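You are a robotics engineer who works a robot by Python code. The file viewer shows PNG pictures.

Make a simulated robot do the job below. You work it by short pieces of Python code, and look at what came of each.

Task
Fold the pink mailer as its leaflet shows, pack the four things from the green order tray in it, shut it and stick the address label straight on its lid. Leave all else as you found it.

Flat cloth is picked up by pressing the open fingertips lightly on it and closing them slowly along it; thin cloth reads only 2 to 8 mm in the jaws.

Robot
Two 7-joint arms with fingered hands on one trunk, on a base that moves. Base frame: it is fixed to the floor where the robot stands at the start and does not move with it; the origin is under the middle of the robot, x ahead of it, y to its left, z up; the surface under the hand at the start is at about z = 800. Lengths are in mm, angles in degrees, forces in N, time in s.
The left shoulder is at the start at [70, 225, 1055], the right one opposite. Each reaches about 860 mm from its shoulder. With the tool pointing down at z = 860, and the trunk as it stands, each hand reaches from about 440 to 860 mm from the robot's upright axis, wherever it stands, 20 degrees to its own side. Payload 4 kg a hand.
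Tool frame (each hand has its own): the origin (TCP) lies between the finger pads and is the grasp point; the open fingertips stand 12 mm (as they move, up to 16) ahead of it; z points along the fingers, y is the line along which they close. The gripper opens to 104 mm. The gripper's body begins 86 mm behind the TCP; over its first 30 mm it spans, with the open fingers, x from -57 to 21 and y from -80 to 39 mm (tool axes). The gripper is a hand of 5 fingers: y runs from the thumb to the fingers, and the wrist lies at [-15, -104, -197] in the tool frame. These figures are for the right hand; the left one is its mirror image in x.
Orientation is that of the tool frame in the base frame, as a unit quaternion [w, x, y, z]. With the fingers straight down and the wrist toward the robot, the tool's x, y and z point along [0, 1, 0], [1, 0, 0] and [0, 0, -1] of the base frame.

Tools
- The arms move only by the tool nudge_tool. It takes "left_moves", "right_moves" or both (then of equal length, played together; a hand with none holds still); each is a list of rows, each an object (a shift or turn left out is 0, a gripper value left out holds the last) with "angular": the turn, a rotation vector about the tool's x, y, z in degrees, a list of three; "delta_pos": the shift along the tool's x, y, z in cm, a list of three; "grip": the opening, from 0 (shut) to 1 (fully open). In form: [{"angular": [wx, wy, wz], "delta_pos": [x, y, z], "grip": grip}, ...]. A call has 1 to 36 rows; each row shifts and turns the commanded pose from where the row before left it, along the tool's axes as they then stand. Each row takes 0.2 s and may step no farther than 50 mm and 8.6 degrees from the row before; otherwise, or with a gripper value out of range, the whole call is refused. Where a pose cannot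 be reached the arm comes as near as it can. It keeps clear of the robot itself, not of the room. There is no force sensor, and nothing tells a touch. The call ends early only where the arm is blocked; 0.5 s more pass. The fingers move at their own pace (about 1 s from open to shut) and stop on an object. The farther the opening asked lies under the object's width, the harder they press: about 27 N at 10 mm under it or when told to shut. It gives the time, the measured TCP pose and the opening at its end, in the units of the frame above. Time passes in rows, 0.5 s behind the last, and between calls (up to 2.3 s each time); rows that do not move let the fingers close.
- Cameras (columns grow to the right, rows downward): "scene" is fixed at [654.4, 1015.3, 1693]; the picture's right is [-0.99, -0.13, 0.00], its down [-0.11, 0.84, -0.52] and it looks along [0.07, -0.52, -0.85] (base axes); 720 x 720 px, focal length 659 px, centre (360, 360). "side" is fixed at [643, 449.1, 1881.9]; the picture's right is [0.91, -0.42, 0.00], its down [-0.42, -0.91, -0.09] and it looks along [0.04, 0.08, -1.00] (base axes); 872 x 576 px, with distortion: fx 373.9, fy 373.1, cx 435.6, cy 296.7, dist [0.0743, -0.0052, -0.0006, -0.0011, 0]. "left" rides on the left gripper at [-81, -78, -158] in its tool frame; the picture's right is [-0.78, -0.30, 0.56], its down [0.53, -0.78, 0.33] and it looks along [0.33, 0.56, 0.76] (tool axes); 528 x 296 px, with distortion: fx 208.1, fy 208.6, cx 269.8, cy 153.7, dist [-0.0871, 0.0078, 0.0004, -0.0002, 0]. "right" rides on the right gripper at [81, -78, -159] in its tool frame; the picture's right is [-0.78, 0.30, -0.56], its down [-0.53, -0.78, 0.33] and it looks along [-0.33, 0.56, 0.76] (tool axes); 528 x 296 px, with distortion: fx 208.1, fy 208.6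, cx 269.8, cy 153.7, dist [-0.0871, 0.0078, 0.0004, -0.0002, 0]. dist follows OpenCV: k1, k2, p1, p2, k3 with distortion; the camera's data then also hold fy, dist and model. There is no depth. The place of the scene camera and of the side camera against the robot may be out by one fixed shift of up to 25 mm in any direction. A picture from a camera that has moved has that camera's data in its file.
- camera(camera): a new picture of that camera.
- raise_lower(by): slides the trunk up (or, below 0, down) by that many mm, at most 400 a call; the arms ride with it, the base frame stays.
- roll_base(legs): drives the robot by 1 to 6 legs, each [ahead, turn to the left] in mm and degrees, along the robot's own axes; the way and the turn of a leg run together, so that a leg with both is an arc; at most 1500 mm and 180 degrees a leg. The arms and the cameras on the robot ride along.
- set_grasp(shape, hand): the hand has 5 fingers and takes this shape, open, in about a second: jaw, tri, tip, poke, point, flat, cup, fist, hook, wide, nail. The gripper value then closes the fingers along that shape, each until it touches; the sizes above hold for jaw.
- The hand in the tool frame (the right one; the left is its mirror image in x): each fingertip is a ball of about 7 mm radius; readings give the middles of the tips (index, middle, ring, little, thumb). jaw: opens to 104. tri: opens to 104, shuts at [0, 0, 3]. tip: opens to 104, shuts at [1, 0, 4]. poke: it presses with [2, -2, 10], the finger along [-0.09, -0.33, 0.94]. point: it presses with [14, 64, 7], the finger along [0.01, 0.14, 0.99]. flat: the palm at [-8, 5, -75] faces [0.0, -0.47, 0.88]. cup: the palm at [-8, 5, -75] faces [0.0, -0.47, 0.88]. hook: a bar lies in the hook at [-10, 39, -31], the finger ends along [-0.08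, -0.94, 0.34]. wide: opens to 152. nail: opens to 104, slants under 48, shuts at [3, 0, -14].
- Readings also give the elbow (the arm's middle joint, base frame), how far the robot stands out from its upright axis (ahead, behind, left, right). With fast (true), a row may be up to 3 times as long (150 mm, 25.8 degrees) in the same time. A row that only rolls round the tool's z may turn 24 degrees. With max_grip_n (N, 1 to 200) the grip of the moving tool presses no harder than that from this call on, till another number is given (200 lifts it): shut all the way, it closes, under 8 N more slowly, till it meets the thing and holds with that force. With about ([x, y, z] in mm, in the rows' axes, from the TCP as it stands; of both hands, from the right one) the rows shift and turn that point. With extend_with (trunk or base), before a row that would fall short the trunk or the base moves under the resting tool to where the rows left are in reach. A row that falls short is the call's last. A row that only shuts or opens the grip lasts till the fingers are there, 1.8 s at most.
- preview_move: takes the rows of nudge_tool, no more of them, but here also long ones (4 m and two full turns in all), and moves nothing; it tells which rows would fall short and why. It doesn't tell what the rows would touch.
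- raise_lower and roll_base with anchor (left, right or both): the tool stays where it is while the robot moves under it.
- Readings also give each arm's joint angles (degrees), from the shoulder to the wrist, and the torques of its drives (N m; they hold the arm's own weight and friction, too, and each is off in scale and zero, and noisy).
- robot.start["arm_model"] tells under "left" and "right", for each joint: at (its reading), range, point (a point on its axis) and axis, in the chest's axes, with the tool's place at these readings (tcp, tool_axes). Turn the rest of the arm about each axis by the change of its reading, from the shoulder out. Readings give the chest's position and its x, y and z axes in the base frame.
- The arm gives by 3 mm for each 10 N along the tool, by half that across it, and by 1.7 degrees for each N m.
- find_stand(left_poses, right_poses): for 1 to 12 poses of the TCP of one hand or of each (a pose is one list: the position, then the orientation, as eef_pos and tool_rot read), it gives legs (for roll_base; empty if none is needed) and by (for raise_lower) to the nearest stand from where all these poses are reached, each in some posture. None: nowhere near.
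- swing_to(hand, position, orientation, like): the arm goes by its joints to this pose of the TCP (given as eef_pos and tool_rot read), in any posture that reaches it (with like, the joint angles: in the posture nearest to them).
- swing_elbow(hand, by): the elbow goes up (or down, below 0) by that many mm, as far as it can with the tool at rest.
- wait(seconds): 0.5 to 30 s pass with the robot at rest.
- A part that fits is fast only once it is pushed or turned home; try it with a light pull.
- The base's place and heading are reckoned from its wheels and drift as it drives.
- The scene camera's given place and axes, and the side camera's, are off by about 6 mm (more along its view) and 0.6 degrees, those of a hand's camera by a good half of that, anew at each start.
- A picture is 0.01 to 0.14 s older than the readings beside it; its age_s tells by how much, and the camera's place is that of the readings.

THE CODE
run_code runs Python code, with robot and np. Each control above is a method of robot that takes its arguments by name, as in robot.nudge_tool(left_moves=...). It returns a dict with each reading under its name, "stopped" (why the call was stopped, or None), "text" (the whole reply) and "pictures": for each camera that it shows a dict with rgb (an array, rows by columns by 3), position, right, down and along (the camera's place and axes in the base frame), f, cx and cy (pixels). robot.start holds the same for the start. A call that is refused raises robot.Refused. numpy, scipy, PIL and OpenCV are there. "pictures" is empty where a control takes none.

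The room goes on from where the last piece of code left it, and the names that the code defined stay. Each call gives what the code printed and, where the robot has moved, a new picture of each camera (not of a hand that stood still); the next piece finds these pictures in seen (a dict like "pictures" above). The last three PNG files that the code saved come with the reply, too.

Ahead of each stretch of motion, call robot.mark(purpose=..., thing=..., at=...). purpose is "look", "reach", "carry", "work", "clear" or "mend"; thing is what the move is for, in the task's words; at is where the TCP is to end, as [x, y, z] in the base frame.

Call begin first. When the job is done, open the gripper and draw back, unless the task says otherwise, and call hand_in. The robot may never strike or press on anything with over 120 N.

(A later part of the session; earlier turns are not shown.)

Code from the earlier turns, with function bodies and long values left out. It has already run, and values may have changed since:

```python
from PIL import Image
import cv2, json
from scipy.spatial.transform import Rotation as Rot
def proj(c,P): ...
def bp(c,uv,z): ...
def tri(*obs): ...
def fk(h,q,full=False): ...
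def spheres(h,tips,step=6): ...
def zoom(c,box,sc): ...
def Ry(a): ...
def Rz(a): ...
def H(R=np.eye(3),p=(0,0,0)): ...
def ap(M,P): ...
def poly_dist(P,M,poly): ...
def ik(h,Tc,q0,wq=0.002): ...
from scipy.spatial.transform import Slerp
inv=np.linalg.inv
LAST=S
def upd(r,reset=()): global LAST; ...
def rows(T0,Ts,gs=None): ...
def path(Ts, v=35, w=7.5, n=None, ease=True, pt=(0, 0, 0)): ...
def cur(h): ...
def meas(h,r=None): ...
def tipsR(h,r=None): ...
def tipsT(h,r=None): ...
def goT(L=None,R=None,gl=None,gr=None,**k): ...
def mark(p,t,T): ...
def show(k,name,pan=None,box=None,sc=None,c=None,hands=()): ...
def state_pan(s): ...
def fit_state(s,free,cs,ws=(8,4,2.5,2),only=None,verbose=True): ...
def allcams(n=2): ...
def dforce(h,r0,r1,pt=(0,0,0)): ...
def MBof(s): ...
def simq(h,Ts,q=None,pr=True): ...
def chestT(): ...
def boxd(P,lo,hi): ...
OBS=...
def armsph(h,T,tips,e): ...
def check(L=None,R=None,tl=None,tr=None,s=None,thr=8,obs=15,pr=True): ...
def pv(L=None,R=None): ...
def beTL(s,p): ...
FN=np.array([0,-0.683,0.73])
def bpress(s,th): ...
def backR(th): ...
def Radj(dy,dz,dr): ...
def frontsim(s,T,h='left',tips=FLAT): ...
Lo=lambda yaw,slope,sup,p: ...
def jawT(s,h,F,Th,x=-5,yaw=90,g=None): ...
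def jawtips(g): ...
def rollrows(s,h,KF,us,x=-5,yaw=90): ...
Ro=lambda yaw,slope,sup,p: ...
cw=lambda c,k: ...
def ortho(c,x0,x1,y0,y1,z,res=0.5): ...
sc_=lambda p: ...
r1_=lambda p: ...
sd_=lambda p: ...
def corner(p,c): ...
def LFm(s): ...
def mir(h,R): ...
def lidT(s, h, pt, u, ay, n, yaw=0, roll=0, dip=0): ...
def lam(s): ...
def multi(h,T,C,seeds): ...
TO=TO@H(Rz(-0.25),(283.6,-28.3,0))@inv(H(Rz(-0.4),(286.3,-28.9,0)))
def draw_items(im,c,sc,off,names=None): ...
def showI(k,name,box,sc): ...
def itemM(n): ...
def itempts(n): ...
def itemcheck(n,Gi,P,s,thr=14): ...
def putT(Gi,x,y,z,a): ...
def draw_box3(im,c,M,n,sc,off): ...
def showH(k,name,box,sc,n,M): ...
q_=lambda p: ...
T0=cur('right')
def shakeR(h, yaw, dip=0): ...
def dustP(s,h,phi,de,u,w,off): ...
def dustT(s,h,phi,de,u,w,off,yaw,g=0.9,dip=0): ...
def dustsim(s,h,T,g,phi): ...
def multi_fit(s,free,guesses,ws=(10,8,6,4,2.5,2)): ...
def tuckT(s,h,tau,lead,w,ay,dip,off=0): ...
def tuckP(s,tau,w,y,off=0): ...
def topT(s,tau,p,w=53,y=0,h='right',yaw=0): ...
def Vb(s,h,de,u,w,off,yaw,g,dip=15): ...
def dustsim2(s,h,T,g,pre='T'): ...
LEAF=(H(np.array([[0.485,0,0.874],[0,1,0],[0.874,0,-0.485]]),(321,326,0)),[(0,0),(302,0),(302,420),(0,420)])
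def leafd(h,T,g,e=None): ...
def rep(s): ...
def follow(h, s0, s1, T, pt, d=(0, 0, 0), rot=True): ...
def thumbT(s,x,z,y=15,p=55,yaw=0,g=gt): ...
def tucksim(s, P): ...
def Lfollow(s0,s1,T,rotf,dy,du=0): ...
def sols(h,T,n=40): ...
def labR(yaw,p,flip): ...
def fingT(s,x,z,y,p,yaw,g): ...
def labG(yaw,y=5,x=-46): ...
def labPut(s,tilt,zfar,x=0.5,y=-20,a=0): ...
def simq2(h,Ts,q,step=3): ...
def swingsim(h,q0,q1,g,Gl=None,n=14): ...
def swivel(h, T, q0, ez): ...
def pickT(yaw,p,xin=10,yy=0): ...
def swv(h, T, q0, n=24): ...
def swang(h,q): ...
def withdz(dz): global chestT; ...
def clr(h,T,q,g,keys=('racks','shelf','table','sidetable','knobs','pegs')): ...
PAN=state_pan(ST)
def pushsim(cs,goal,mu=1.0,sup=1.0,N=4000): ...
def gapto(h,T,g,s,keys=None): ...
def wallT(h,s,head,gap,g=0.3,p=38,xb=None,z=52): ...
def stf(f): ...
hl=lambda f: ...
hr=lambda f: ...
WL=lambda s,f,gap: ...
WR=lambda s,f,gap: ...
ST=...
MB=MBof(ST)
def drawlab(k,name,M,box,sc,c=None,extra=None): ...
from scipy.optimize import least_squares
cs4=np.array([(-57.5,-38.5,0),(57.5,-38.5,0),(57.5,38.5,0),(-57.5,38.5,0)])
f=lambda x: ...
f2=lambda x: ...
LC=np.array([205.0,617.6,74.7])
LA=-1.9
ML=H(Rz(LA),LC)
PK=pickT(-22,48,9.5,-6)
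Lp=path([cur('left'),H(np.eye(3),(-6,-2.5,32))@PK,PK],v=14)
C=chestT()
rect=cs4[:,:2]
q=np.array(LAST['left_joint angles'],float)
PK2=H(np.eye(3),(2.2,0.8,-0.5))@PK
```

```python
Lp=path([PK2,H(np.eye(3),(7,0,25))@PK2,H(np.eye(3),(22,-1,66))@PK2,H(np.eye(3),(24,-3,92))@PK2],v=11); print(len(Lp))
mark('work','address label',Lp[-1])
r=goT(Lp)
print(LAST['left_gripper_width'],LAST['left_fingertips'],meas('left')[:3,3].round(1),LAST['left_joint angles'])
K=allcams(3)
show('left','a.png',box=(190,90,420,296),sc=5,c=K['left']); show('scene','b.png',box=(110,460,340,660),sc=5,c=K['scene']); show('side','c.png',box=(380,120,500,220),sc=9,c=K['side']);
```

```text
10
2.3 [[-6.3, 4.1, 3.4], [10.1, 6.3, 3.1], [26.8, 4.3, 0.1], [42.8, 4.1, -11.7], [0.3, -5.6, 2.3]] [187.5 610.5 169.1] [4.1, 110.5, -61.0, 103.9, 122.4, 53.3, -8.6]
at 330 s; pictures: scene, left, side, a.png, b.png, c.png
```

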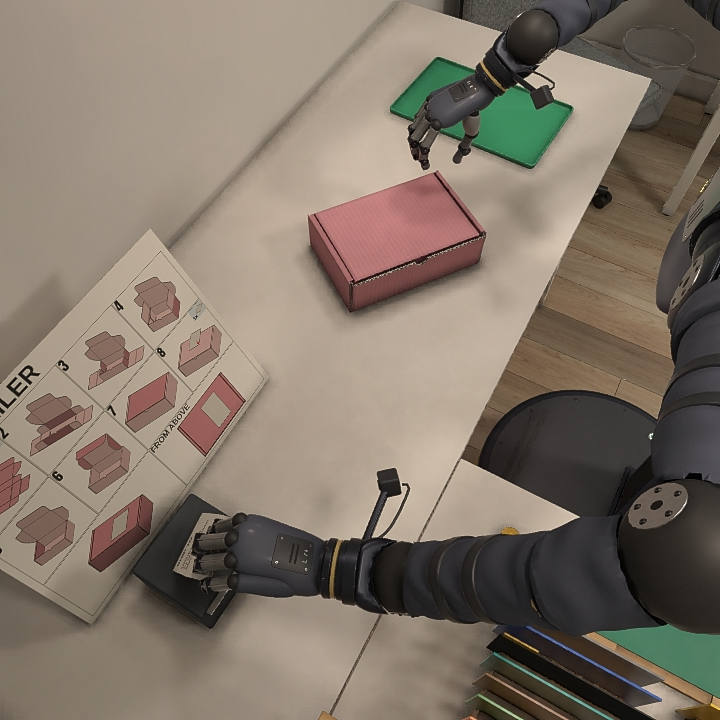

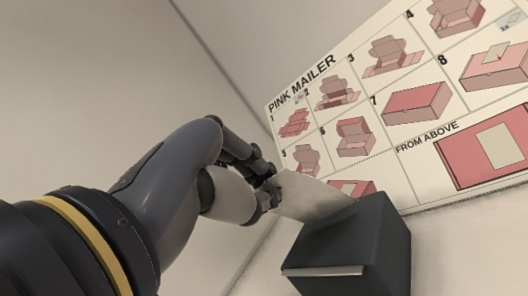

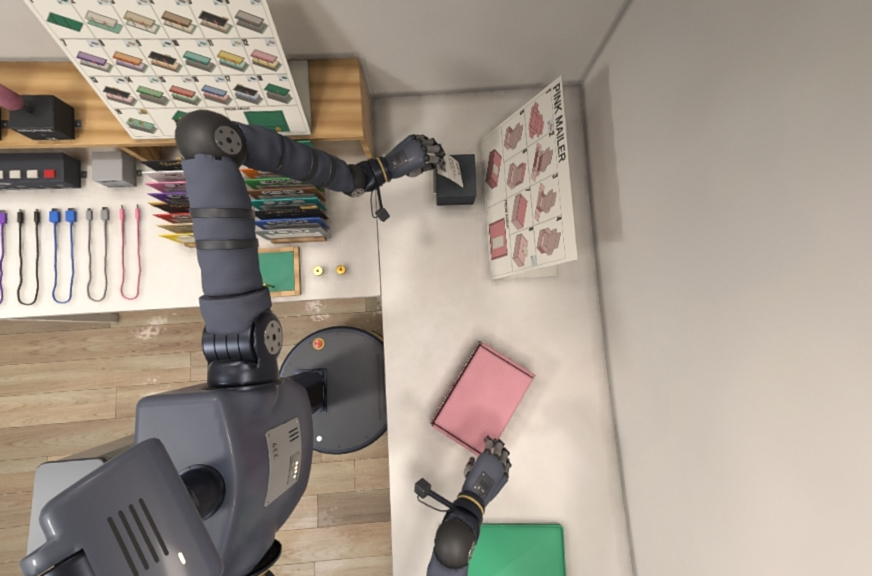

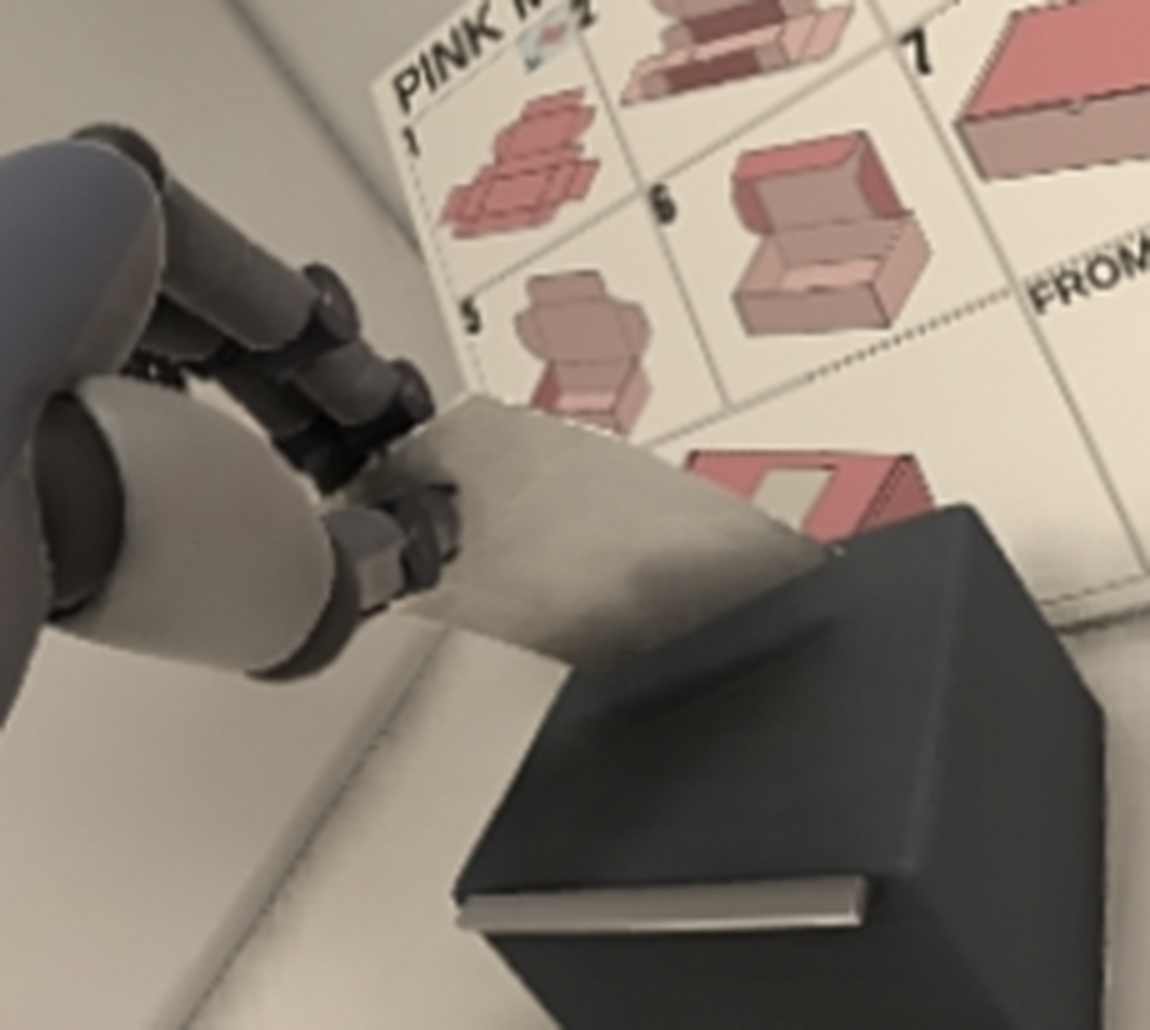

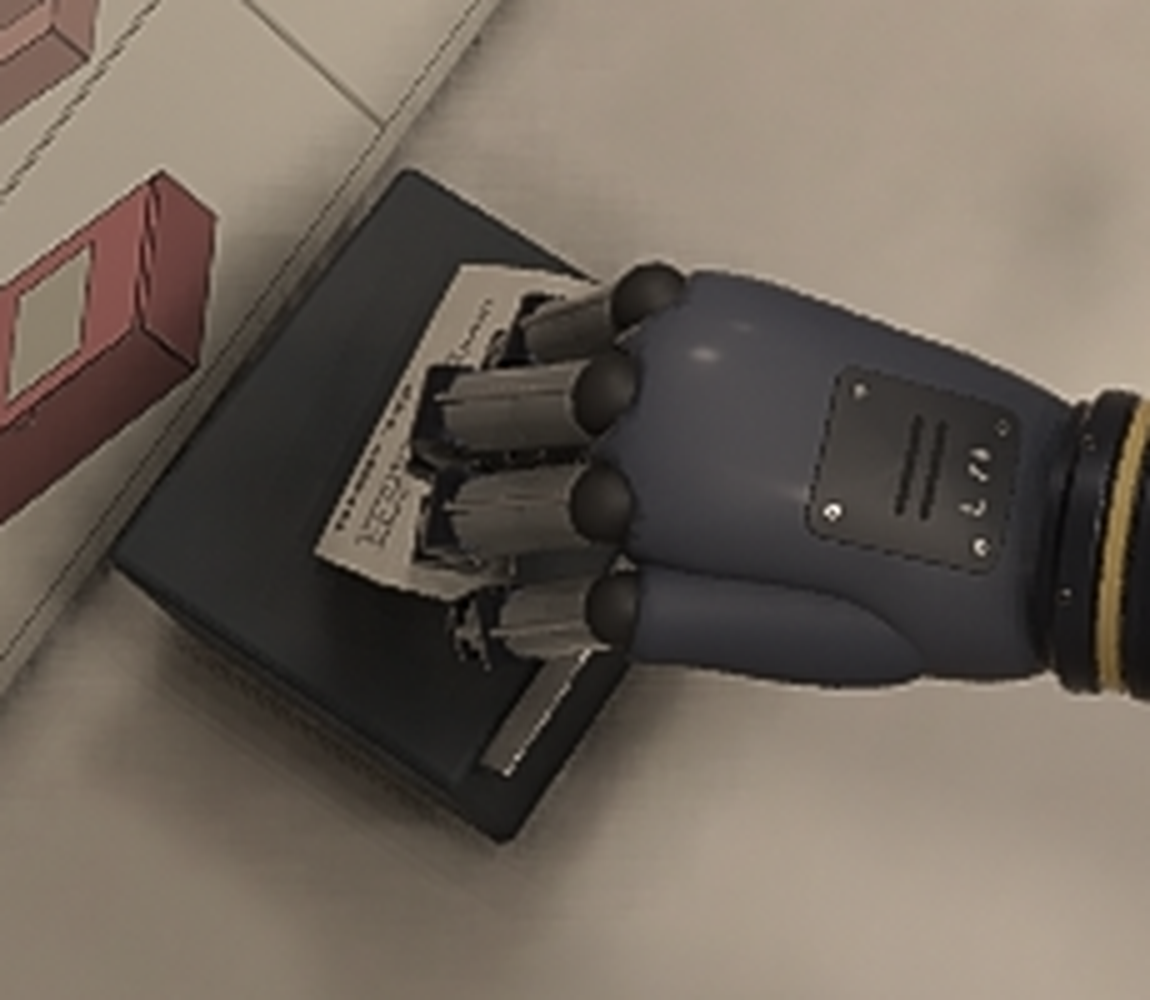

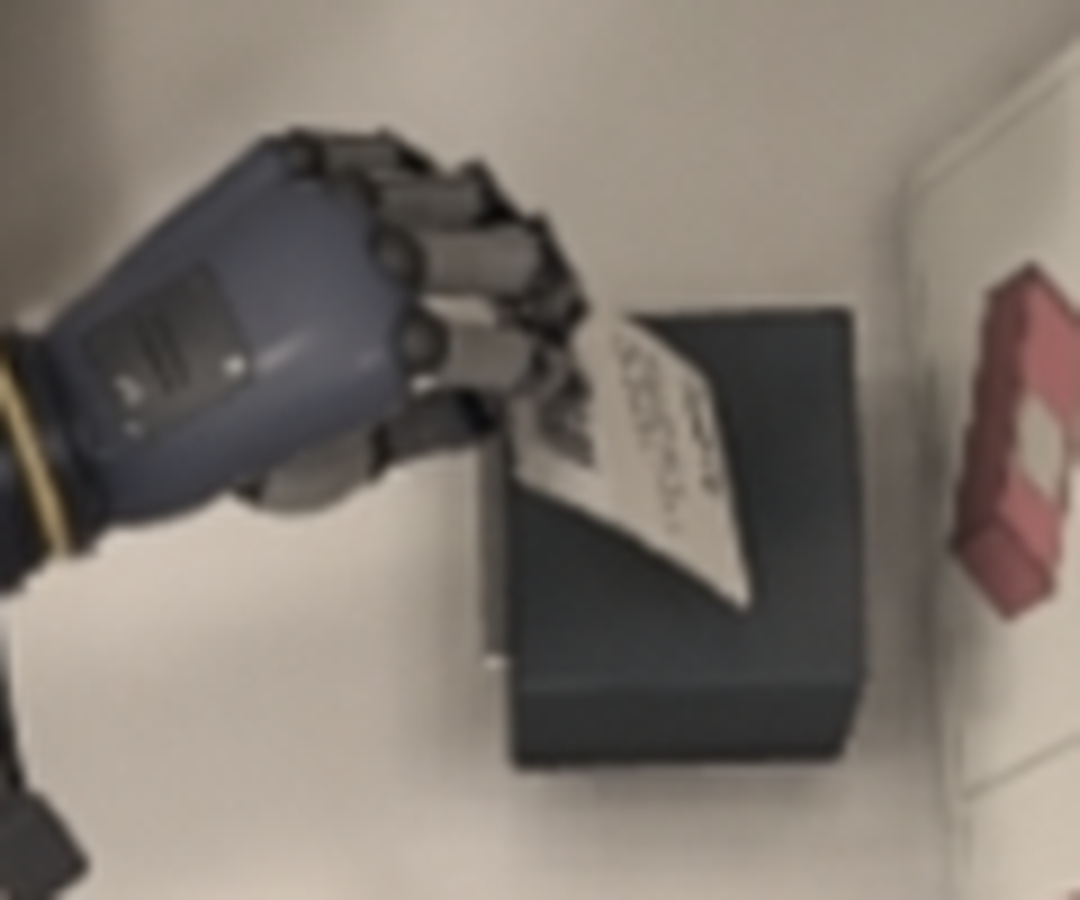

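```python
def labpts(x,s,y):
    # x: pose of the near edge's middle (3 pos, 3 rotvec deg), bend a (deg over the length, linear), b (quadratic); s along from the near edge
    ss=np.linspace(0,115,47); u=ss/115; th=np.radians(x[6]*u+x[7]*u*(1-u)*4); X=np.r_[0,np.cumsum(np.cos((th[1:]+th[:-1])/2))*2.5]; Z=-np.r_[0,np.cumsum(np.sin((th[1:]+th[:-1])/2))*2.5]
    s=np.atleast_1d(s).astype(float); P=np.c_[np.interp(s,ss,X),np.broadcast_to(y,s.shape),np.interp(s,ss,Z)]
    return ap(H(Rot.from_rotvec(np.radians(x[3:6])).as_matrix(),x[:3]),P)
def fitlab(x0,corners,edges,prior=0.02):
    def f(x):
        r=[]
        for c,(s,y),uv in corners: r+=list(proj(c,labpts(x,s,y))[0]-uv)
        for c,e,uv in edges:
            P=labpts(x,np.linspace(0,115,60),e[1]) if e[0]=='y' else labpts(x,np.full(60,e[1]),np.linspace(-38.5,38.5,60))
            U=proj(c,P); i=min(np.linalg.norm(U-uv,axis=1).argmin(),58); t=U[i+1]-U[i]; t/=np.linalg.norm(t); r.append(t[0]*(uv-U[i])[1]-t[1]*(uv-U[i])[0])
        return np.r_[r,prior*(x-x0)*[1,1,1,1,1,1,1,4]]
    s=least_squares(f,x0); print(s.x.round(1),'res',s.fun[:-8].round(1)); return s.x
Z=lambda p,o,sc:np.array(p)/sc+o-0.5
zl=lambda p:Z(p,(190,90),5); zs=lambda p:Z(p,(110,460),5); zd=lambda p:Z(p,(380,120),9)
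cL,cS,cD=K['left'],K['scene'],K['side']
x0=np.r_[178,615,178,0,50,0,10,0.]
xl=fitlab(x0,[(cL,(0,-38.5),zl((475,392))),(cL,(115,-38.5),zl((838,548))),(cS,(115,-38.5),zs((460,265))),(cS,(115,38.5),zs((315,550))),(cD,(115,-38.5),zd((750,607))),(cD,(115,38.5),zd((708,372))),(cD,(0,-38.5),zd((518,478)))],
 [(cL,('y',38.5),zl((395,612))),(cL,('y',38.5),zl((570,665))),(cL,('y',-38.5),zl((600,432))),(cL,('y',-38.5),zl((720,482))),(cS,('y',-38.5),zs((595,283))),(cS,('y',38.5),zs((400,592))),(cS,('y',38.5),zs((450,598))),(cD,('y',38.5),zd((630,318))),(cL,('s',0),zl((400,437)))])
Tm=meas('left')
cn=np.array([labpts(xl,s,y)[0] for s,y in((0,-38.5),(115,-38.5),(115,38.5),(0,38.5))]); print(cn.round(1)); print('tool',ap(inv(Tm),cn).round(1))
def drawl(c,x,box,sc,name=None,T=None):
    im=zoom(c,box,sc); P=np.r_[labpts(x,np.linspace(0,115,14),-38.5),labpts(x,np.linspace(0,115,14),38.5),labpts(x,np.zeros(9),np.linspace(-38.5,38.5,9)),labpts(x,np.full(9,115),np.linspace(-38.5,38.5,9))]
    if T is not None: P=ap(T,P)
    for u in (proj(c,P)+0.5-box[:2])*sc: cv2.circle(im,(int(u[0]),int(u[1])),2,(0,255,0),-1)
    if name: Image.fromarray(im).save(name)
    return im
drawl(cL,xl,(220,130,400,270),6,'a.png'); drawl(cS,xl,(150,490,270,610),7,'b.png');
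```

```text
[172.2 610.3 179.6  -7.8  45.5   3.7  12.1  -0.8] res [-0.3 -1.   1.5 -0.2  0.2 -0.3 -1.   1.2 -0.4 -0.6 -0.8 -0.5 -1.2  1.1
 -0.2  0.4  0.1  0.  -0.9 -0.6  1.9 -0.1  0.6]
[[176.4 572.2 183.3]
 [248.4 571.3  94. ]
 [240.  647.5  86.5]
 [168.  648.4 175.8]]
tool [[-32.3  -5.2 -26.9]
 [-57.5 -26.1  83.1]
 [ 17.  -19.6 101.4]
 [ 42.2   1.3  -8.6]]
at 330 s; pictures: a.png, b.png
```

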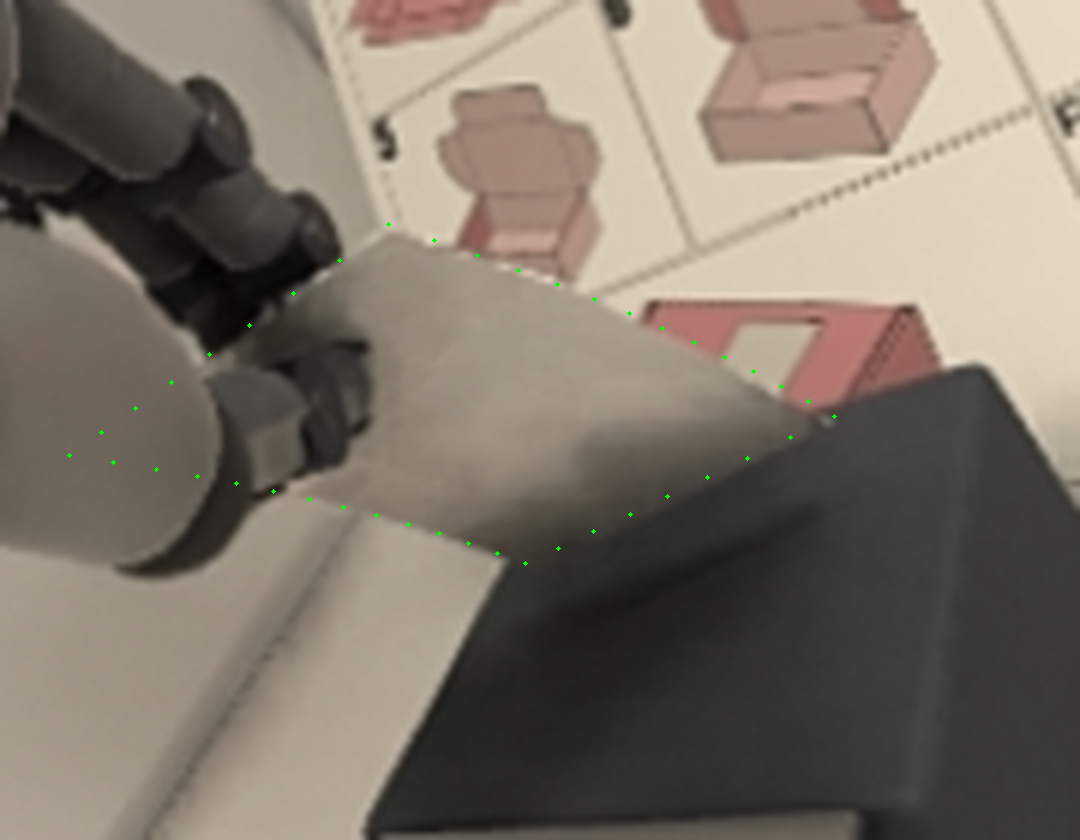

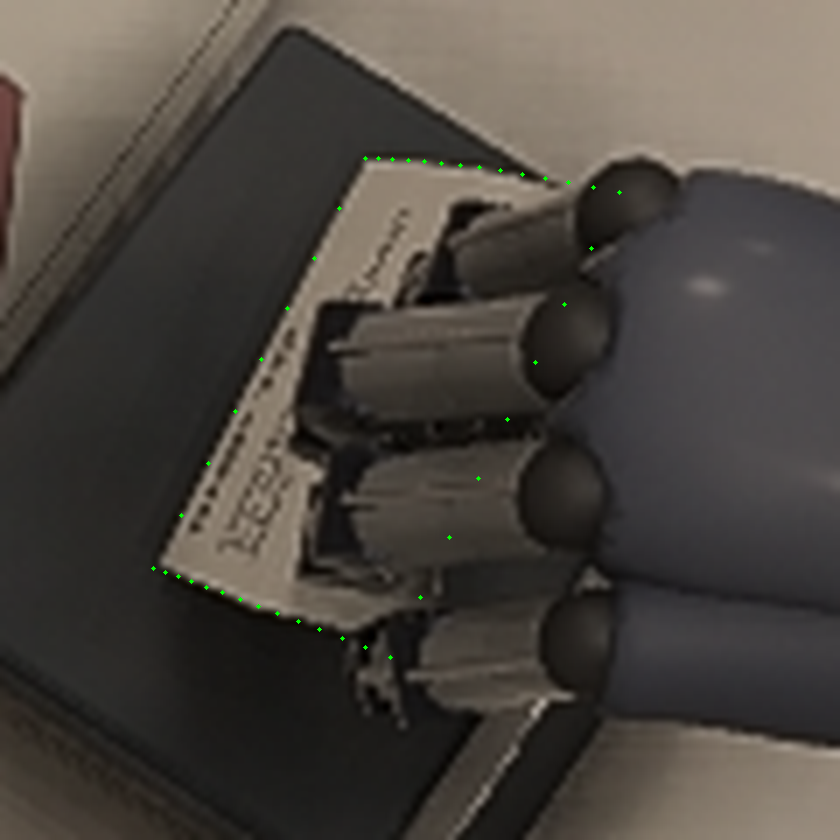

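```python
Mn=lambda x:H(Rot.from_rotvec(np.radians(x[3:6])).as_matrix(),x[:3])
GL=inv(meas('left'))@Mn(xl); print(GL.round(2))
K_=K; ST=fit_state(ST,['x','y','a'],[K['scene'],K['side'],K['right']],(3,2),only=['lid','front','outL','outR','brL','brR','base','back']); MB=MBof(ST)
def nearfor(th0,bend,gap,xf=58.0,y=-20.,a=0):
    x=np.r_[0,0,0,0,th0,0,bend,0]; e=labpts(x,115,0)[0]
    return MB@H(Rz(a),(xf,y,78.6+gap))@H(np.eye(3),-e)@H(Ry(th0))
HV=nearfor(17,19,16)@inv(GL); print(HV[:3,3].round(),ap(inv(MB),HV[:3,3]).round(),'wrist',ap(HV,(15,-104,-197)).round(),'pitch',np.degrees(np.arccos(-HV[2,2])))
FN=nearfor(18,0,0)@inv(GL); print(ap(inv(MB),FN[:3,3]).round(),'wrist',ap(FN,(15,-104,-197)).round(),gapto('left',FN,0.0,ST))
T0=cur('left')
def blend(f,pos): return H(Slerp([0,1],Rot.from_matrix([T0[:3,:3],HV[:3,:3]]))(f).as_matrix(),pos)
Lp=path([T0,blend(0.18,(190,580,200)),blend(0.5,(215,400,215)),blend(0.85,(232,170,195)),H(np.eye(3),(0,30,22))@HV,HV],v=42); print(len(Lp))
q=np.array(LAST['left_joint angles'],float); C=chestT(); So,_=armsph('right',cur('right'),tipsR('right'),ap(inv(TO),LAST['right_elbow']))
for T in Lp+[FN]:
    q,e,pts=ik('left',inv(C)@T,q); c=clr('left',T,q,0.0,('racks','table','knobs','disp','shelf')); P=ap(T@GL,labpts(np.r_[np.zeros(6),18,0],[0,0,115,115],np.array([-38.5,38.5,-38.5,38.5])))
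    S,_=armsph('left',T,jawtips(0),ap(C,pts[3])); S=np.r_[S,np.c_[P,np.ones(4)]]; dr=(np.linalg.norm(S[:,None,:3]-So[None,:,:3],axis=2)-So[None,:,3]-S[:,None,3]).min()
    print(T[:3,3].round(),q.round().astype(int),round(e),ap(C,pts[3]).round(),round(swang('left',q)),{k:v for k,v in c.items() if v[0]<50},'lab z',P[:,2].min().round(),'leaf',poly_dist(P,*LEAF).min().round(),'R',round(dr))
```

```text
[[ -0.23   0.97  -0.1    4.95]
 [ -0.09   0.08   0.99  -1.96]
 [  0.97   0.24   0.06 -17.78]
 [  0.     0.     0.     1.  ]]
Traceback (most recent call last):
  File "code226", line 3, in <module>
    K_=K; ST=fit_state(ST,['x','y','a'],[K['scene'],K['side'],K['right']],(3,2),only=['lid','front','outL','outR','brL','brR','base','back']); MB=MBof(ST)
             ~~~~~~~~~^^^^^^^^^^^^^^^^^^^^^^^^^^^^^^^^^^^^^^^^^^^^^^^^^^^^^^^^^^^^^^^^^^^^^^^^^^^^^^^^^^^^^^^^^^^^^^^^^^^^^^^^^^^^^^^^^^^^^^^
  File "code26", line 36, in fit_state
    pan=state_pan(s); sm=edge_samples(pan,only); names=np.array([x[0] for x in sm]); Lp=np.array([x[1] for x in sm]); Ld=np.array([x[2] for x in sm])
  File "code26", line 10, in state_pan
    return panels(s,about(Ry(-s.get('tilt',0)),(0,0,ZC-0.75))@H(Rz(s['a'])@Ry(-s.get('pitch',0))@Rx(s.get('roll',0)),(s['x'],s['y'],s.get('z',ZC))))
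  File "code11", line 12, in panels
    out['base']=(M,rect(-81.8,81.8,-126.3,126.3))
                   ~~~~^^^^^^^^^^^^^^^^^^^^^^^^^
TypeError: 'numpy.ndarray' object is not callable
at 330 s; pictures: none, as the robot has not moved
```

```python
print(PAN['base'][1], type(PAN['base'][1]))
import types,dis
def gl(fn,seen):
    if fn in seen: return
    seen.add(fn)
    def names(co):
        for i in dis.get_instructions(co):
            if i.opname=='LOAD_GLOBAL': yield i.argval
        for c in co.co_consts:
            if isinstance(c,types.CodeType): yield from names(c)
    for n in names(fn.__code__):
        if n in globals():
            v=globals()[n]; used[n]=type(v).__name__
            if isinstance(v,types.FunctionType) and v.__globals__ is globals(): gl(v,seen)
used={}; sn=set()
for fn in (fit_state,check,goT,path,allcams,show,proj,bp,tri,gapto,mark,upd,fingT,MBof,lam,dforce): gl(fn,sn)
print({k:v for k,v in used.items() if v!='function'})
```

```text
[(-81.8, -126.3), (81.8, -126.3), (81.8, 126.3), (-81.8, 126.3)] <class 'list'>
{'inv': '_ArrayFunctionDispatcher', 'TO': 'ndarray', 'np': 'module', 'Rot': 'type', 'LAST': 'dict', 'MCP': 'ndarray', 'LEN': 'ndarray', 'cv2': 'module', 'rect': 'ndarray', 'ZC': 'float', 'CMD': 'dict', 'AM': 'dict', 'OBS': 'dict', 'robot': 'Robot', 'GR': 'dict', 'LOG': 'list', 'PchipInterpolator': 'type', 'Slerp': 'type', 'cams': 'list', 'CC': 'dict', 'TW': 'ndarray', 'BOX': 'dict', 'Image': 'module', 'JS': 'ndarray', 'JO': 'ndarray', 'DOWN': 'ndarray'}
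at 330 s; pictures: none, as the robot has not moved
```

```python
def rect(x0,x1,y0,y1): return [(x0,y0),(x1,y0),(x1,y1),(x0,y1)]
ONLY=['lid','front','outL','outR','brL','brR','base','back']
ST=fit_state(ST,['x','y','a'],[K['scene'],K['side'],K['right']],(3,2),only=ONLY); MB=MBof(ST)
def nearfor(th0,bend,gap,xf=58.0,y=-20.,a=0):
    x=np.r_[0,0,0,0,th0,0,bend,0]; e=labpts(x,115,0)[0]
    return MB@H(Rz(a),(xf,y,78.6+gap))@H(np.eye(3),-e)@H(Ry(th0))
HV=nearfor(17,19,16)@inv(GL); print(HV[:3,3].round(),ap(inv(MB),HV[:3,3]).round(),'wrist',ap(HV,(15,-104,-197)).round(),'pitch',np.degrees(np.arccos(-HV[2,2])))
FN=nearfor(18,0,0)@inv(GL); print(ap(inv(MB),FN[:3,3]).round(),'wrist',ap(FN,(15,-104,-197)).round(),gapto('left',FN,0.0,ST))
T0=cur('left')
def blend(f,pos): return H(Slerp([0,1],Rot.from_matrix([T0[:3,:3],HV[:3,:3]]))(f).as_matrix(),pos)
Lp=path([T0,blend(0.18,(190,580,200)),blend(0.5,(215,400,215)),blend(0.85,(232,170,195)),H(np.eye(3),(0,30,22))@HV,HV],v=42); print(len(Lp))
def carrychk(Lp,q=None):
    q=np.array(LAST['left_joint angles'] if q is None else q,float); C=chestT(); So,_=armsph('right',cur('right'),tipsR('right'),ap(inv(TO),LAST['right_elbow']))
    for T in Lp:
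        q,e,pts=ik('left',inv(C)@T,q); c=clr('left',T,q,0.0,('racks','table','knobs','disp','shelf')); P=ap(T@GL,labpts(np.r_[np.zeros(6),18,0],[0,0,115,115],np.array([-38.5,38.5,-38.5,38.5])))
        S,_=armsph('left',T,jawtips(0),ap(C,pts[3])); S=np.r_[S,np.c_[P,np.ones(4)]]; dr=(np.linalg.norm(S[:,None,:3]-So[None,:,:3],axis=2)-So[None,:,3]-S[:,None,3]).min()
        print(T[:3,3].round(),q.round().astype(int),round(e),ap(C,pts[3]).round(),round(swang('left',q)),{k:v for k,v in c.items() if v[0]<50},'lab z',P[:,2].min().round(),'leaf',poly_dist(P,*LEAF).min().round(),'R',round(dr))
carrychk(Lp+[FN])
```

```text
{'x': (264.7, 0.1), 'y': (2.5, 0.1), 'a': (-35.5, 0.1)} n [396, 265, 275] med 0.49
[232.   1. 145.] [-26. -20. 144.] wrist [36. 90. 87.] pitch 77.15800858140486
[-33. -20. 112.] wrist [29. 95. 59.] (np.float64(3.036143243164343), 'front', 'T1', [-83.0, -35.0, 94.0])
17
[188. 600. 184.] [  5 112 -62 105 119  55  -5] 0 [-192.  510.  489.] -147 {} lab z 99.0 leaf 118.0 R 330
[191. 572. 202.] [  6 113 -63 107 113  59  -2] 0 [-195.  508.  495.] -147 {} lab z 121.0 leaf 119.0 R 330
[196. 536. 207.] [  6 112 -62 112 113  61  -6] 0 [-195.  509.  492.] -145 {} lab z 129.0 leaf 115.0 R 330
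[202. 495. 211.] [  7 111 -60 116 112  63 -10] 0 [-194.  511.  484.] -142 {} lab z 135.0 leaf 109.0 R 330
[209. 452. 214.] [  7 108 -58 120 112  64 -16] 0 [-192.  515.  470.] -138 {} lab z 140.0 leaf 102.0 R 330
[214. 410. 215.] [  7 104 -56 123 111  65 -21] 0 [-189.  520.  449.] -132 {} lab z 144.0 leaf 96.0 R 330
[218. 370. 214.] [  7  99 -54 126 110  64 -27] 0 [-185.  524.  423.] -127 {} lab z 146.0 leaf 91.0 R 330
[222. 330. 212.] [  7  93 -52 128 109  63 -34] 0 [-180.  526.  389.] -119 {} lab z 146.0 leaf 86.0 R 327
[226. 289. 209.] [  8  86 -51 129 107  61 -40] 0 [-175.  524.  349.] -111 {} lab z 145.0 leaf 87.0 R 285
[229. 249. 205.] [  9  79 -51 129 105  58 -46] 0 [-167.  516.  307.] -101 {} lab z 144.0 leaf 107.0 R 243
[231. 209. 200.] [ 10  71 -52 128 102  56 -51] 0 [-158.  503.  266.] -92 {} lab z 142.0 leaf 140.0 R 202
[232. 169. 195.] [ 12  64 -53 127  99  54 -55] 0 [-148.  485.  230.] -83 {'racks': (27, 'upper')} lab z 140.0 leaf 178.0 R 160
[232. 128. 189.] [ 13  57 -56 126  97  52 -59] 0 [-137.  462.  197.] -74 {'racks': (-2, 'upper')} lab z 136.0 leaf 218.0 R 120
[232.  87. 182.] [ 15  50 -58 123  95  51 -62] 0 [-125.  435.  167.] -65 {'racks': (-4, 'upper')} lab z 131.0 leaf 254.0 R 82
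[232.  48. 173.] [ 16  43 -61 119  91  50 -64] 0 [-114.  407.  144.] -58 {'racks': (19, 'upper')} lab z 123.0 leaf 282.0 R 49
[232.  14. 156.] [ 17  37 -63 115  88  50 -64] 0 [-106.  379.  124.] -52 {'racks': (49, 'upper'), 'knobs': (39, 'upper')} lab z 107.0 leaf 307.0 R 41
[232.   1. 145.] [ 17  34 -64 112  86  51 -63] 0 [-104.  367.  116.] -50 {'table': (41, 'wrist'), 'knobs': (31, 'upper')} lab z 96.0 leaf 316.0 R 47
[226.   5. 113.] [ 16  35 -66 108  82  53 -59] 0 [-110.  367.  115.] -51 {'table': (13, 'wrist'), 'knobs': (30, 'upper')} lab z 63.0 leaf 308.0 R 69
at 330 s; pictures: none, as the robot has not moved
```

```python
HV=nearfor(23,17,16)@inv(GL); FN=nearfor(24,0,0)@inv(GL); print(ap(inv(MB),HV[:3,3]).round(),ap(inv(MB),FN[:3,3]).round(),gapto('left',FN,0.0,ST))
def simdrift(Lp,rate):
    q=np.array(LAST['left_joint angles'],float); C=chestT(); out=[]
    for T in Lp:
        q=ik('left',inv(C)@T,q)[0]; sw=swang('left',q)
        if rate and sw<-62: q=swv('left',T,q,(min(sw+rate,-62),))[0][1]
        out.append((round(swang('left',q)),clr('left',T,q,0.0,('racks',))['racks'][0]))
    return out,q.round()
Lp=path([T0,blend(0.15,(195,580,205)),blend(0.5,(250,400,255)),blend(0.9,(290,200,255)),blend(1,(275,80,215)),H(np.eye(3),(12,20,22))@HV,HV],v=44); print(len(Lp))
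carrychk(Lp+[FN])
for rate in (1.5,3): print(simdrift(Lp,rate))
```

```text
[-22. -20. 151.] [-29. -20. 121.] (np.float64(17.480239252608634), 'front', 'T1', [-77.0, -34.0, 107.0])
17
[190. 599. 186.] [  5 112 -61 105 120  54  -6] 0 [-192.  509.  492.] -146 {} lab z 101.0 leaf 118.0 R 330
[198. 569. 211.] [  6 114 -61 109 117  56  -5] 0 [-196.  504.  504.] -145 {} lab z 129.0 leaf 119.0 R 330
[210. 532. 228.] [  7 115 -58 113 117  56  -8] 0 [-197.  503.  508.] -142 {} lab z 147.0 leaf 114.0 R 330
[223. 491. 241.] [  8 114 -55 117 118  56 -12] 0 [-197.  504.  505.] -138 {} lab z 163.0 leaf 107.0 R 330
[236. 449. 251.] [  8 112 -50 121 119  55 -18] 0 [-194.  508.  492.] -133 {} lab z 174.0 leaf 97.0 R 330
[248. 407. 255.] [  7 107 -45 124 120  54 -25] 0 [-189.  515.  470.] -127 {} lab z 181.0 leaf 87.0 R 330
[259. 365. 255.] [  6 101 -41 125 120  52 -31] 0 [-182.  523.  435.] -119 {} lab z 183.0 leaf 76.0 R 330
[270. 323. 255.] [  6  92 -36 126 120  48 -40] 0 [-176.  526.  386.] -108 {} lab z 186.0 leaf 65.0 R 324
[281. 280. 255.] [  8  82 -33 126 119  42 -49] 0 [-168.  521.  329.] -96 {} lab z 189.0 leaf 71.0 R 281
[288. 237. 255.] [ 11  73 -34 126 119  38 -56] 0 [-155.  507.  280.] -85 {} lab z 192.0 leaf 104.0 R 238
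[290. 195. 255.] [ 15  65 -36 125 118  35 -62] 0 [-139.  490.  245.] -78 {'racks': (42, 'upper')} lab z 195.0 leaf 146.0 R 195
[287. 153. 247.] [ 17  58 -41 126 119  36 -70] 0 [-124.  469.  213.] -71 {'racks': (12, 'upper')} lab z 187.0 leaf 188.0 R 153
[281. 112. 230.] [ 18  51 -45 125 115  37 -74] 0 [-113.  444.  182.] -65 {'racks': (-1, 'upper')} lab z 172.0 leaf 222.0 R 112
[273.  74. 212.] [ 18  45 -48 123 111  37 -76] 0 [-107.  418.  156.] -58 {'racks': (12, 'upper')} lab z 155.0 leaf 251.0 R 78
[259.  39. 190.] [ 16  39 -52 121 106  39 -78] 0 [-109.  392.  133.] -52 {'racks': (35, 'upper'), 'knobs': (48, 'upper')} lab z 133.0 leaf 282.0 R 50
[242.   9. 164.] [ 14  34 -55 118 100  41 -77] 0 [-117.  368.  113.] -46 {'knobs': (28, 'upper')} lab z 107.0 leaf 310.0 R 42
[235.  -2. 152.] [ 13  33 -57 117  96  42 -76] 0 [-120.  360.  107.] -44 {'knobs': (22, 'upper')} lab z 95.0 leaf 319.0 R 49
[229.   3. 122.] [ 11  33 -58 114  91  43 -71] 0 [-129.  363.  107.] -45 {'table': (44, 'wrist'), 'knobs': (22, 'upper')} lab z 64.0 leaf 311.0 R 63
([(-145, 97), (-142, 109), (-138, 122), (-132, 135), (-126, 146), (-119, 150), (-112, 145), (-105, 135), (-104, 138), (-102, 136), (-98, 129), (-94, 113), (-89, 96), (-84, 85), (-78, 80), (-72, 81), (-68, 80)], array([ 37.,  40., -85., 117., 105.,  63., -71.]))
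([(-143, 97), (-139, 109), (-133, 122), (-126, 134), (-119, 141), (-112, 141), (-107, 135), (-103, 131), (-108, 148), (-107, 154), (-105, 154), (-101, 146), (-96, 130), (-91, 116), (-84, 105), (-76, 97), (-72, 90)], array([ 40.,  40., -89., 117., 107.,  66., -70.]))
at 330 s; pictures: none, as the robot has not moved
```

```python
def swsim(q0,q1,n=13):
    C=chestT(); So,_=armsph('right',cur('right'),tipsR('right'),ap(inv(TO),LAST['right_elbow']))
    for f in np.linspace(0,1,n):
        q=q0+(q1-q0)*f; P_,R_,pts,_=fk('left',q,True); T=C@H(R_,P_); c=clr('left',T,q,0.0,('racks','table','knobs','disp','shelf'))
        P=ap(T@GL,np.r_[labpts(np.r_[np.zeros(6),18,0],np.linspace(0,115,5),-38.5),labpts(np.r_[np.zeros(6),18,0],np.linspace(0,115,5),38.5)])
        S,_=armsph('left',T,jawtips(0),ap(C,pts[3])); S=np.r_[S,np.c_[P,np.ones(len(P))]]; dr=(np.linalg.norm(S[:,None,:3]-So[None,:,:3],axis=2)-So[None,:,3]-S[:,None,3]).min()
        print(round(f,2),T[:3,3].round(),ap(C,pts[3]).round(),{k:v for k,v in c.items() if v[0]<50},'lab z',P[:,2].min().round(),'disp',boxd(P,*OBS['disp']).min().round(),'box',poly_dist(P,*state_pan(ST)['lid']).min().round(),'leaf',poly_dist(P,*LEAF).min().round(),'R',round(dr))
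qn=np.array(LAST['left_joint angles'],float)
HV2=H(np.eye(3),(-8,20,28))@HV
for ph in (-70,-85):
    _,qH,e,E=swv('left',HV2,np.array([37,40,-85,117,105,63,-71.]),(ph,))[0]; print(ph,qH.round(),round(e),E.round(), 'final',simq('left',[HV,FN],qH,pr=False).round())
    swsim(qn,qH)
```

```text
-70 [ 37.  44. -83. 123. 108.  62. -74.] 0 [-43. 411. 185.] final [ 34.  39. -85. 114. 102.  63. -68.]
0.0 [186. 611. 170.] [-190.  511.  484.] {} lab z 84.0 disp 10.0 box 429.0 leaf 113.0 R 330
0.08 [190. 576. 136.] [-191.  520.  453.] {'disp': (47, 'T3')} lab z 49.0 disp 0.0 box 392.0 leaf 95.0 R 330
0.17 [196. 536. 108.] [-190.  525.  421.] {'disp': (24, 'T3')} lab z 20.0 disp 0.0 box 350.0 leaf 77.0 R 330
0.25 [205. 491.  85.] [-185.  527.  390.] {'disp': (26, 'L3')} lab z -3.0 disp 26.0 box 306.0 leaf 64.0 R 330
0.33 [215. 441.  69.] [-178.  525.  359.] {'racks': (47, 'fore')} lab z -18.0 disp 70.0 box 257.0 leaf 55.0 R 330
0.42 [224. 389.  61.] [-168.  521.  330.] {'racks': (46, 'fore'), 'table': (45, 'T3')} lab z -25.0 disp 122.0 box 207.0 leaf 46.0 R 330
0.5 [234. 335.  59.] [-155.  514.  301.] {'racks': (46, 'fore'), 'table': (44, 'T3')} lab z -25.0 disp 176.0 box 154.0 leaf 36.0 R 330
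0.58 [241. 279.  65.] [-140.  503.  275.] {'racks': (45, 'fore'), 'table': (49, 'T2')} lab z -17.0 disp 231.0 box 98.0 leaf 41.0 R 317
0.67 [246. 224.  77.] [-123.  490.  251.] {'racks': (41, 'fore')} lab z -2.0 disp 286.0 box 43.0 leaf 92.0 R 261
0.75 [248. 169.  95.] [-104.  474.  230.] {'racks': (32, 'upper')} lab z 21.0 disp 342.0 box 5.0 leaf 148.0 R 203
0.83 [246. 116. 119.] [-84. 455. 212.] {'racks': (28, 'upper')} lab z 49.0 disp 397.0 box 1.0 leaf 203.0 R 143
0.92 [239.  66. 147.] [-64. 434. 197.] {'racks': (40, 'upper')} lab z 84.0 disp 451.0 box 5.0 leaf 258.0 R 82
1.0 [227.  18. 180.] [-43. 411. 185.] {} lab z 123.0 disp 504.0 box 43.0 leaf 311.0 R 23
-85 [  55.   44. -103.  123.  113.   75.  -69.] 0 [  9. 407. 234.] final [  50.   38. -105.  114.  108.   76.  -64.]
0.0 [186. 611. 170.] [-190.  511.  484.] {} lab z 84.0 disp 10.0 box 429.0 leaf 113.0 R 330
0.08 [187. 580. 138.] [-194.  520.  452.] {'disp': (49, 'T3')} lab z 51.0 disp 0.0 box 396.0 leaf 97.0 R 330
0.17 [192. 543. 111.] [-193.  525.  420.] {'disp': (23, 'T3')} lab z 24.0 disp 0.0 box 358.0 leaf 81.0 R 330
0.25 [201. 500.  89.] [-187.  527.  389.] {'racks': (48, 'fore'), 'disp': (23, 'L3')} lab z 3.0 disp 17.0 box 314.0 leaf 66.0 R 330
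0.33 [213. 451.  74.] [-177.  525.  358.] {'racks': (45, 'fore')} lab z -11.0 disp 62.0 box 265.0 leaf 53.0 R 330
0.42 [225. 398.  67.] [-163.  521.  330.] {'racks': (47, 'fore')} lab z -18.0 disp 113.0 box 213.0 leaf 40.0 R 330
0.5 [236. 343.  66.] [-145.  513.  304.] {} lab z -16.0 disp 168.0 box 157.0 leaf 26.0 R 330
0.58 [246. 286.  73.] [-123.  502.  282.] {} lab z -7.0 disp 224.0 box 100.0 leaf 31.0 R 309
0.67 [252. 229.  86.] [-99. 488. 263.] {} lab z 9.0 disp 281.0 box 40.0 leaf 87.0 R 261
0.75 [254. 173. 104.] [-73. 472. 249.] {} lab z 32.0 disp 339.0 box 5.0 leaf 144.0 R 201
0.83 [251. 118. 127.] [-46. 453. 239.] {} lab z 59.0 disp 396.0 box 8.0 leaf 201.0 R 140
0.92 [242.  66. 152.] [-19. 431. 234.] {} lab z 90.0 disp 451.0 box 11.0 leaf 257.0 R 80
1.0 [227.  18. 180.] [  9. 407. 234.] {} lab z 123.0 disp 504.0 box 43.0 leaf 311.0 R 23
at 330 s; pictures: none, as the robot has not moved
```

```python
mark('carry','address label',HV)
r=upd(robot.raise_lower(by=70),reset=('left','right'))
print(meas('left')[:3,3].round(1),meas('right')[:3,3].round(1),chestT()[:3,3].round(1),LAST['left_gripper_width'])
T0=cur('left')
HV=nearfor(23,17,18)@inv(GL)
Lp=path([T0,blend(0.3,(205,480,240)),blend(0.75,(230,240,225)),H(np.eye(3),(0,50,30))@HV,HV],v=44); print(len(Lp))
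carrychk(Lp+[FN])
```

```text
[188.4 612.  237.4] [ 239.1 -101.7  220.1] [-268.3  -28.   448.9] 2.3
16
[191. 591. 238.] [  4 111 -61 106 121  55  -9] 0 [-189.  511.  549.] -146 {} lab z 153.0 leaf 142.0 R 330
[197. 549. 239.] [  4 109 -60 111 119  58 -12] 0 [-188.  513.  543.] -144 {} lab z 156.0 leaf 135.0 R 330
[202. 507. 240.] [  4 107 -59 114 117  61 -15] 0 [-187.  516.  532.] -141 {} lab z 159.0 leaf 127.0 R 330
[207. 465. 240.] [  4 105 -58 118 115  62 -20] 0 [-186.  519.  517.] -138 {} lab z 161.0 leaf 120.0 R 330
[212. 423. 239.] [  4 101 -56 121 113  63 -25] 0 [-184.  523.  497.] -133 {} lab z 162.0 leaf 113.0 R 330
[217. 381. 237.] [  5  96 -54 123 111  63 -30] 0 [-181.  525.  469.] -127 {} lab z 163.0 leaf 106.0 R 330
[222. 339. 234.] [  5  90 -53 124 109  61 -36] 0 [-178.  526.  436.] -120 {} lab z 162.0 leaf 98.0 R 330
[226. 297. 230.] [  6  84 -52 125 107  59 -41] 0 [-174.  522.  400.] -112 {} lab z 161.0 leaf 94.0 R 304
[229. 256. 227.] [  7  77 -52 125 104  56 -46] 0 [-168.  514.  362.] -103 {} lab z 160.0 leaf 110.0 R 262
[231. 214. 222.] [  9  70 -53 125 101  54 -51] 0 [-161.  500.  325.] -94 {} lab z 157.0 leaf 140.0 R 221
[233. 172. 216.] [ 10  63 -55 124 100  52 -56] 0 [-151.  481.  288.] -84 {} lab z 153.0 leaf 176.0 R 181
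[234. 130. 207.] [ 12  56 -57 122  97  50 -59] 0 [-140.  458.  255.] -75 {} lab z 146.0 leaf 216.0 R 144
[235.  88. 196.] [ 13  49 -59 118  94  49 -61] 0 [-129.  432.  227.] -66 {'racks': (40, 'upper')} lab z 138.0 leaf 256.0 R 115
[235.  49. 184.] [ 15  43 -62 114  90  48 -61] 0 [-119.  405.  205.] -60 {'racks': (42, 'upper')} lab z 127.0 leaf 283.0 R 98
[235.  12. 164.] [ 15  36 -64 109  87  49 -62] 0 [-112.  373.  183.] -52 {} lab z 107.0 leaf 309.0 R 83
[235.  -2. 154.] [ 15  33 -65 106  86  49 -62] 0 [-110.  360.  175.] -49 {} lab z 97.0 leaf 319.0 R 77
[229.   3. 122.] [ 14  33 -67 102  82  51 -58] 0 [-114.  359.  173.] -51 {'table': (44, 'wrist')} lab z 64.0 leaf 311.0 R 101
at 332 s; pictures: scene, right, left, side
```

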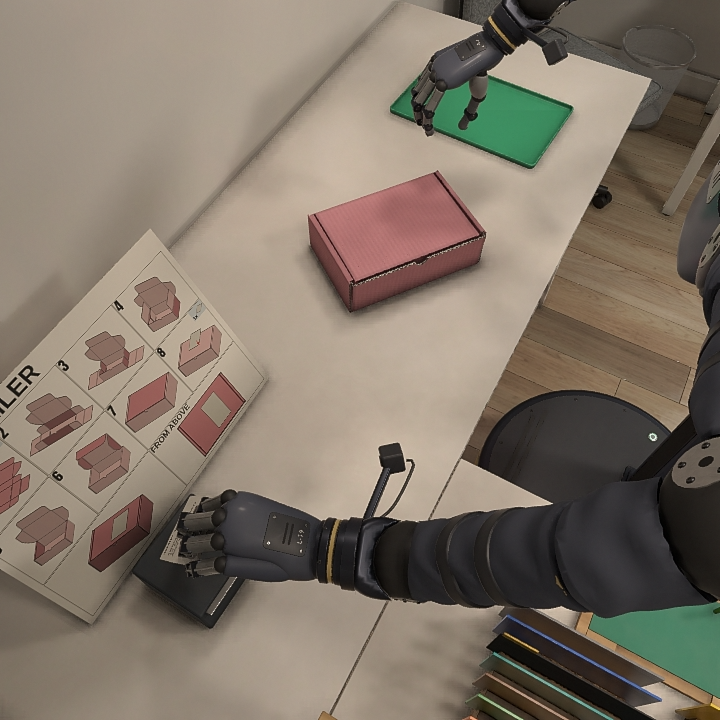

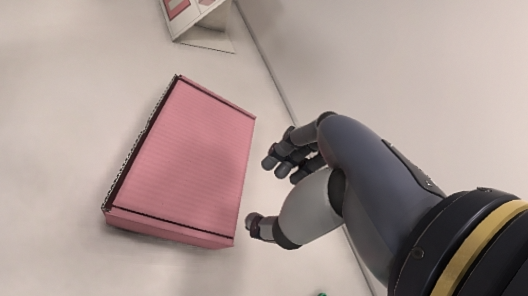

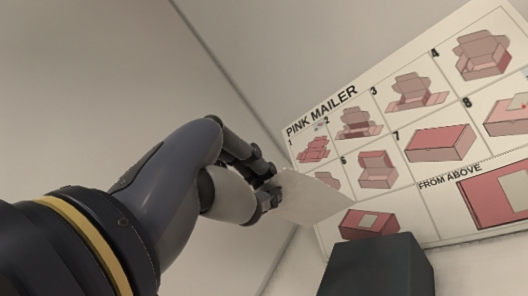

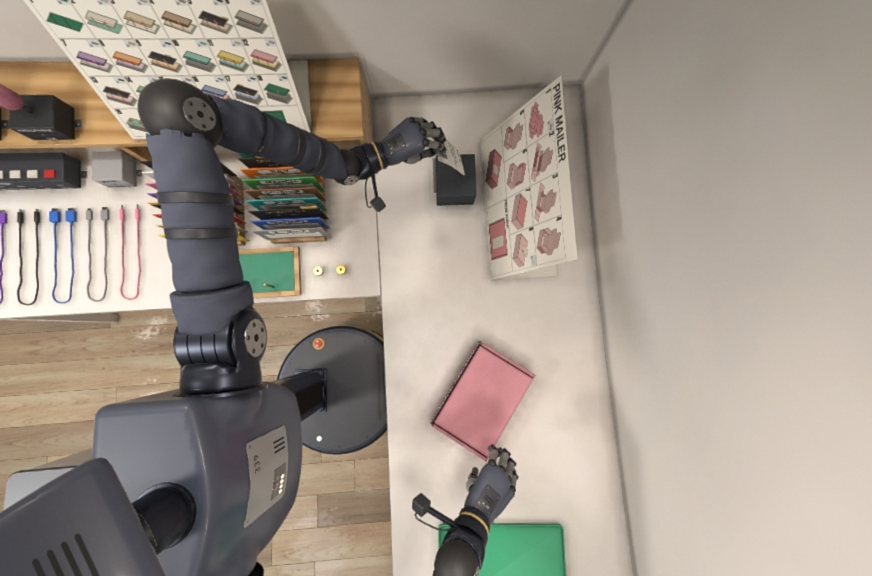

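```python
HV=nearfor(23,17,24)@inv(GL)
Lp=path([T0,blend(0.3,(205,480,240)),blend(0.75,(230,240,225)),H(np.eye(3),(0,45,26))@HV],v=44,ease=False)
Lp=path([T0,Lp[0]],n=2,ease=False)+Lp[1:]+[H(np.eye(3),(0,y,z))@HV for y,z in((20,14),(6,5),(0,0))]
print(len(Lp),max(np.linalg.norm(x['delta_pos']) for x in rows(T0,Lp)))
if pv(Lp):
    mark('carry','address label',HV)
    r=goT(Lp)
    print(LAST['left_gripper_width'],meas('left')[:3,3].round(1),HV[:3,3].round(1),LAST['left_joint angles'],ap(inv(TO),LAST['left_elbow']).round())
    K=allcams(3)
    def xof(M,b,b2=0): return np.r_[M[:3,3],np.degrees(Rot.from_matrix(M[:3,:3]).as_rotvec()),b,b2]
    x0=xof(meas('left')@GL,17)
    drawl(K['right'],x0,(80,20,320,250),4.5,'a.png'); drawl(K['scene'],x0,(300,150,500,330),5.5,'b.png')
    Image.fromarray(np.hstack([drawl(K['side'],x0,(430,340,540,460),6),drawl(K['left'],x0,(230,116,410,296),4)])).save('c.png')
```

```text
18 4.140710253916907
1.8 [237.4  -1.6 157. ] [235.3  -1.6 159.6] [15.7, 33.0, -65.1, 106.5, 86.8, 49.3, -63.4] [-109.  360.  177.]
at 336 s; pictures: scene, left, side, a.png, b.png, c.png
```

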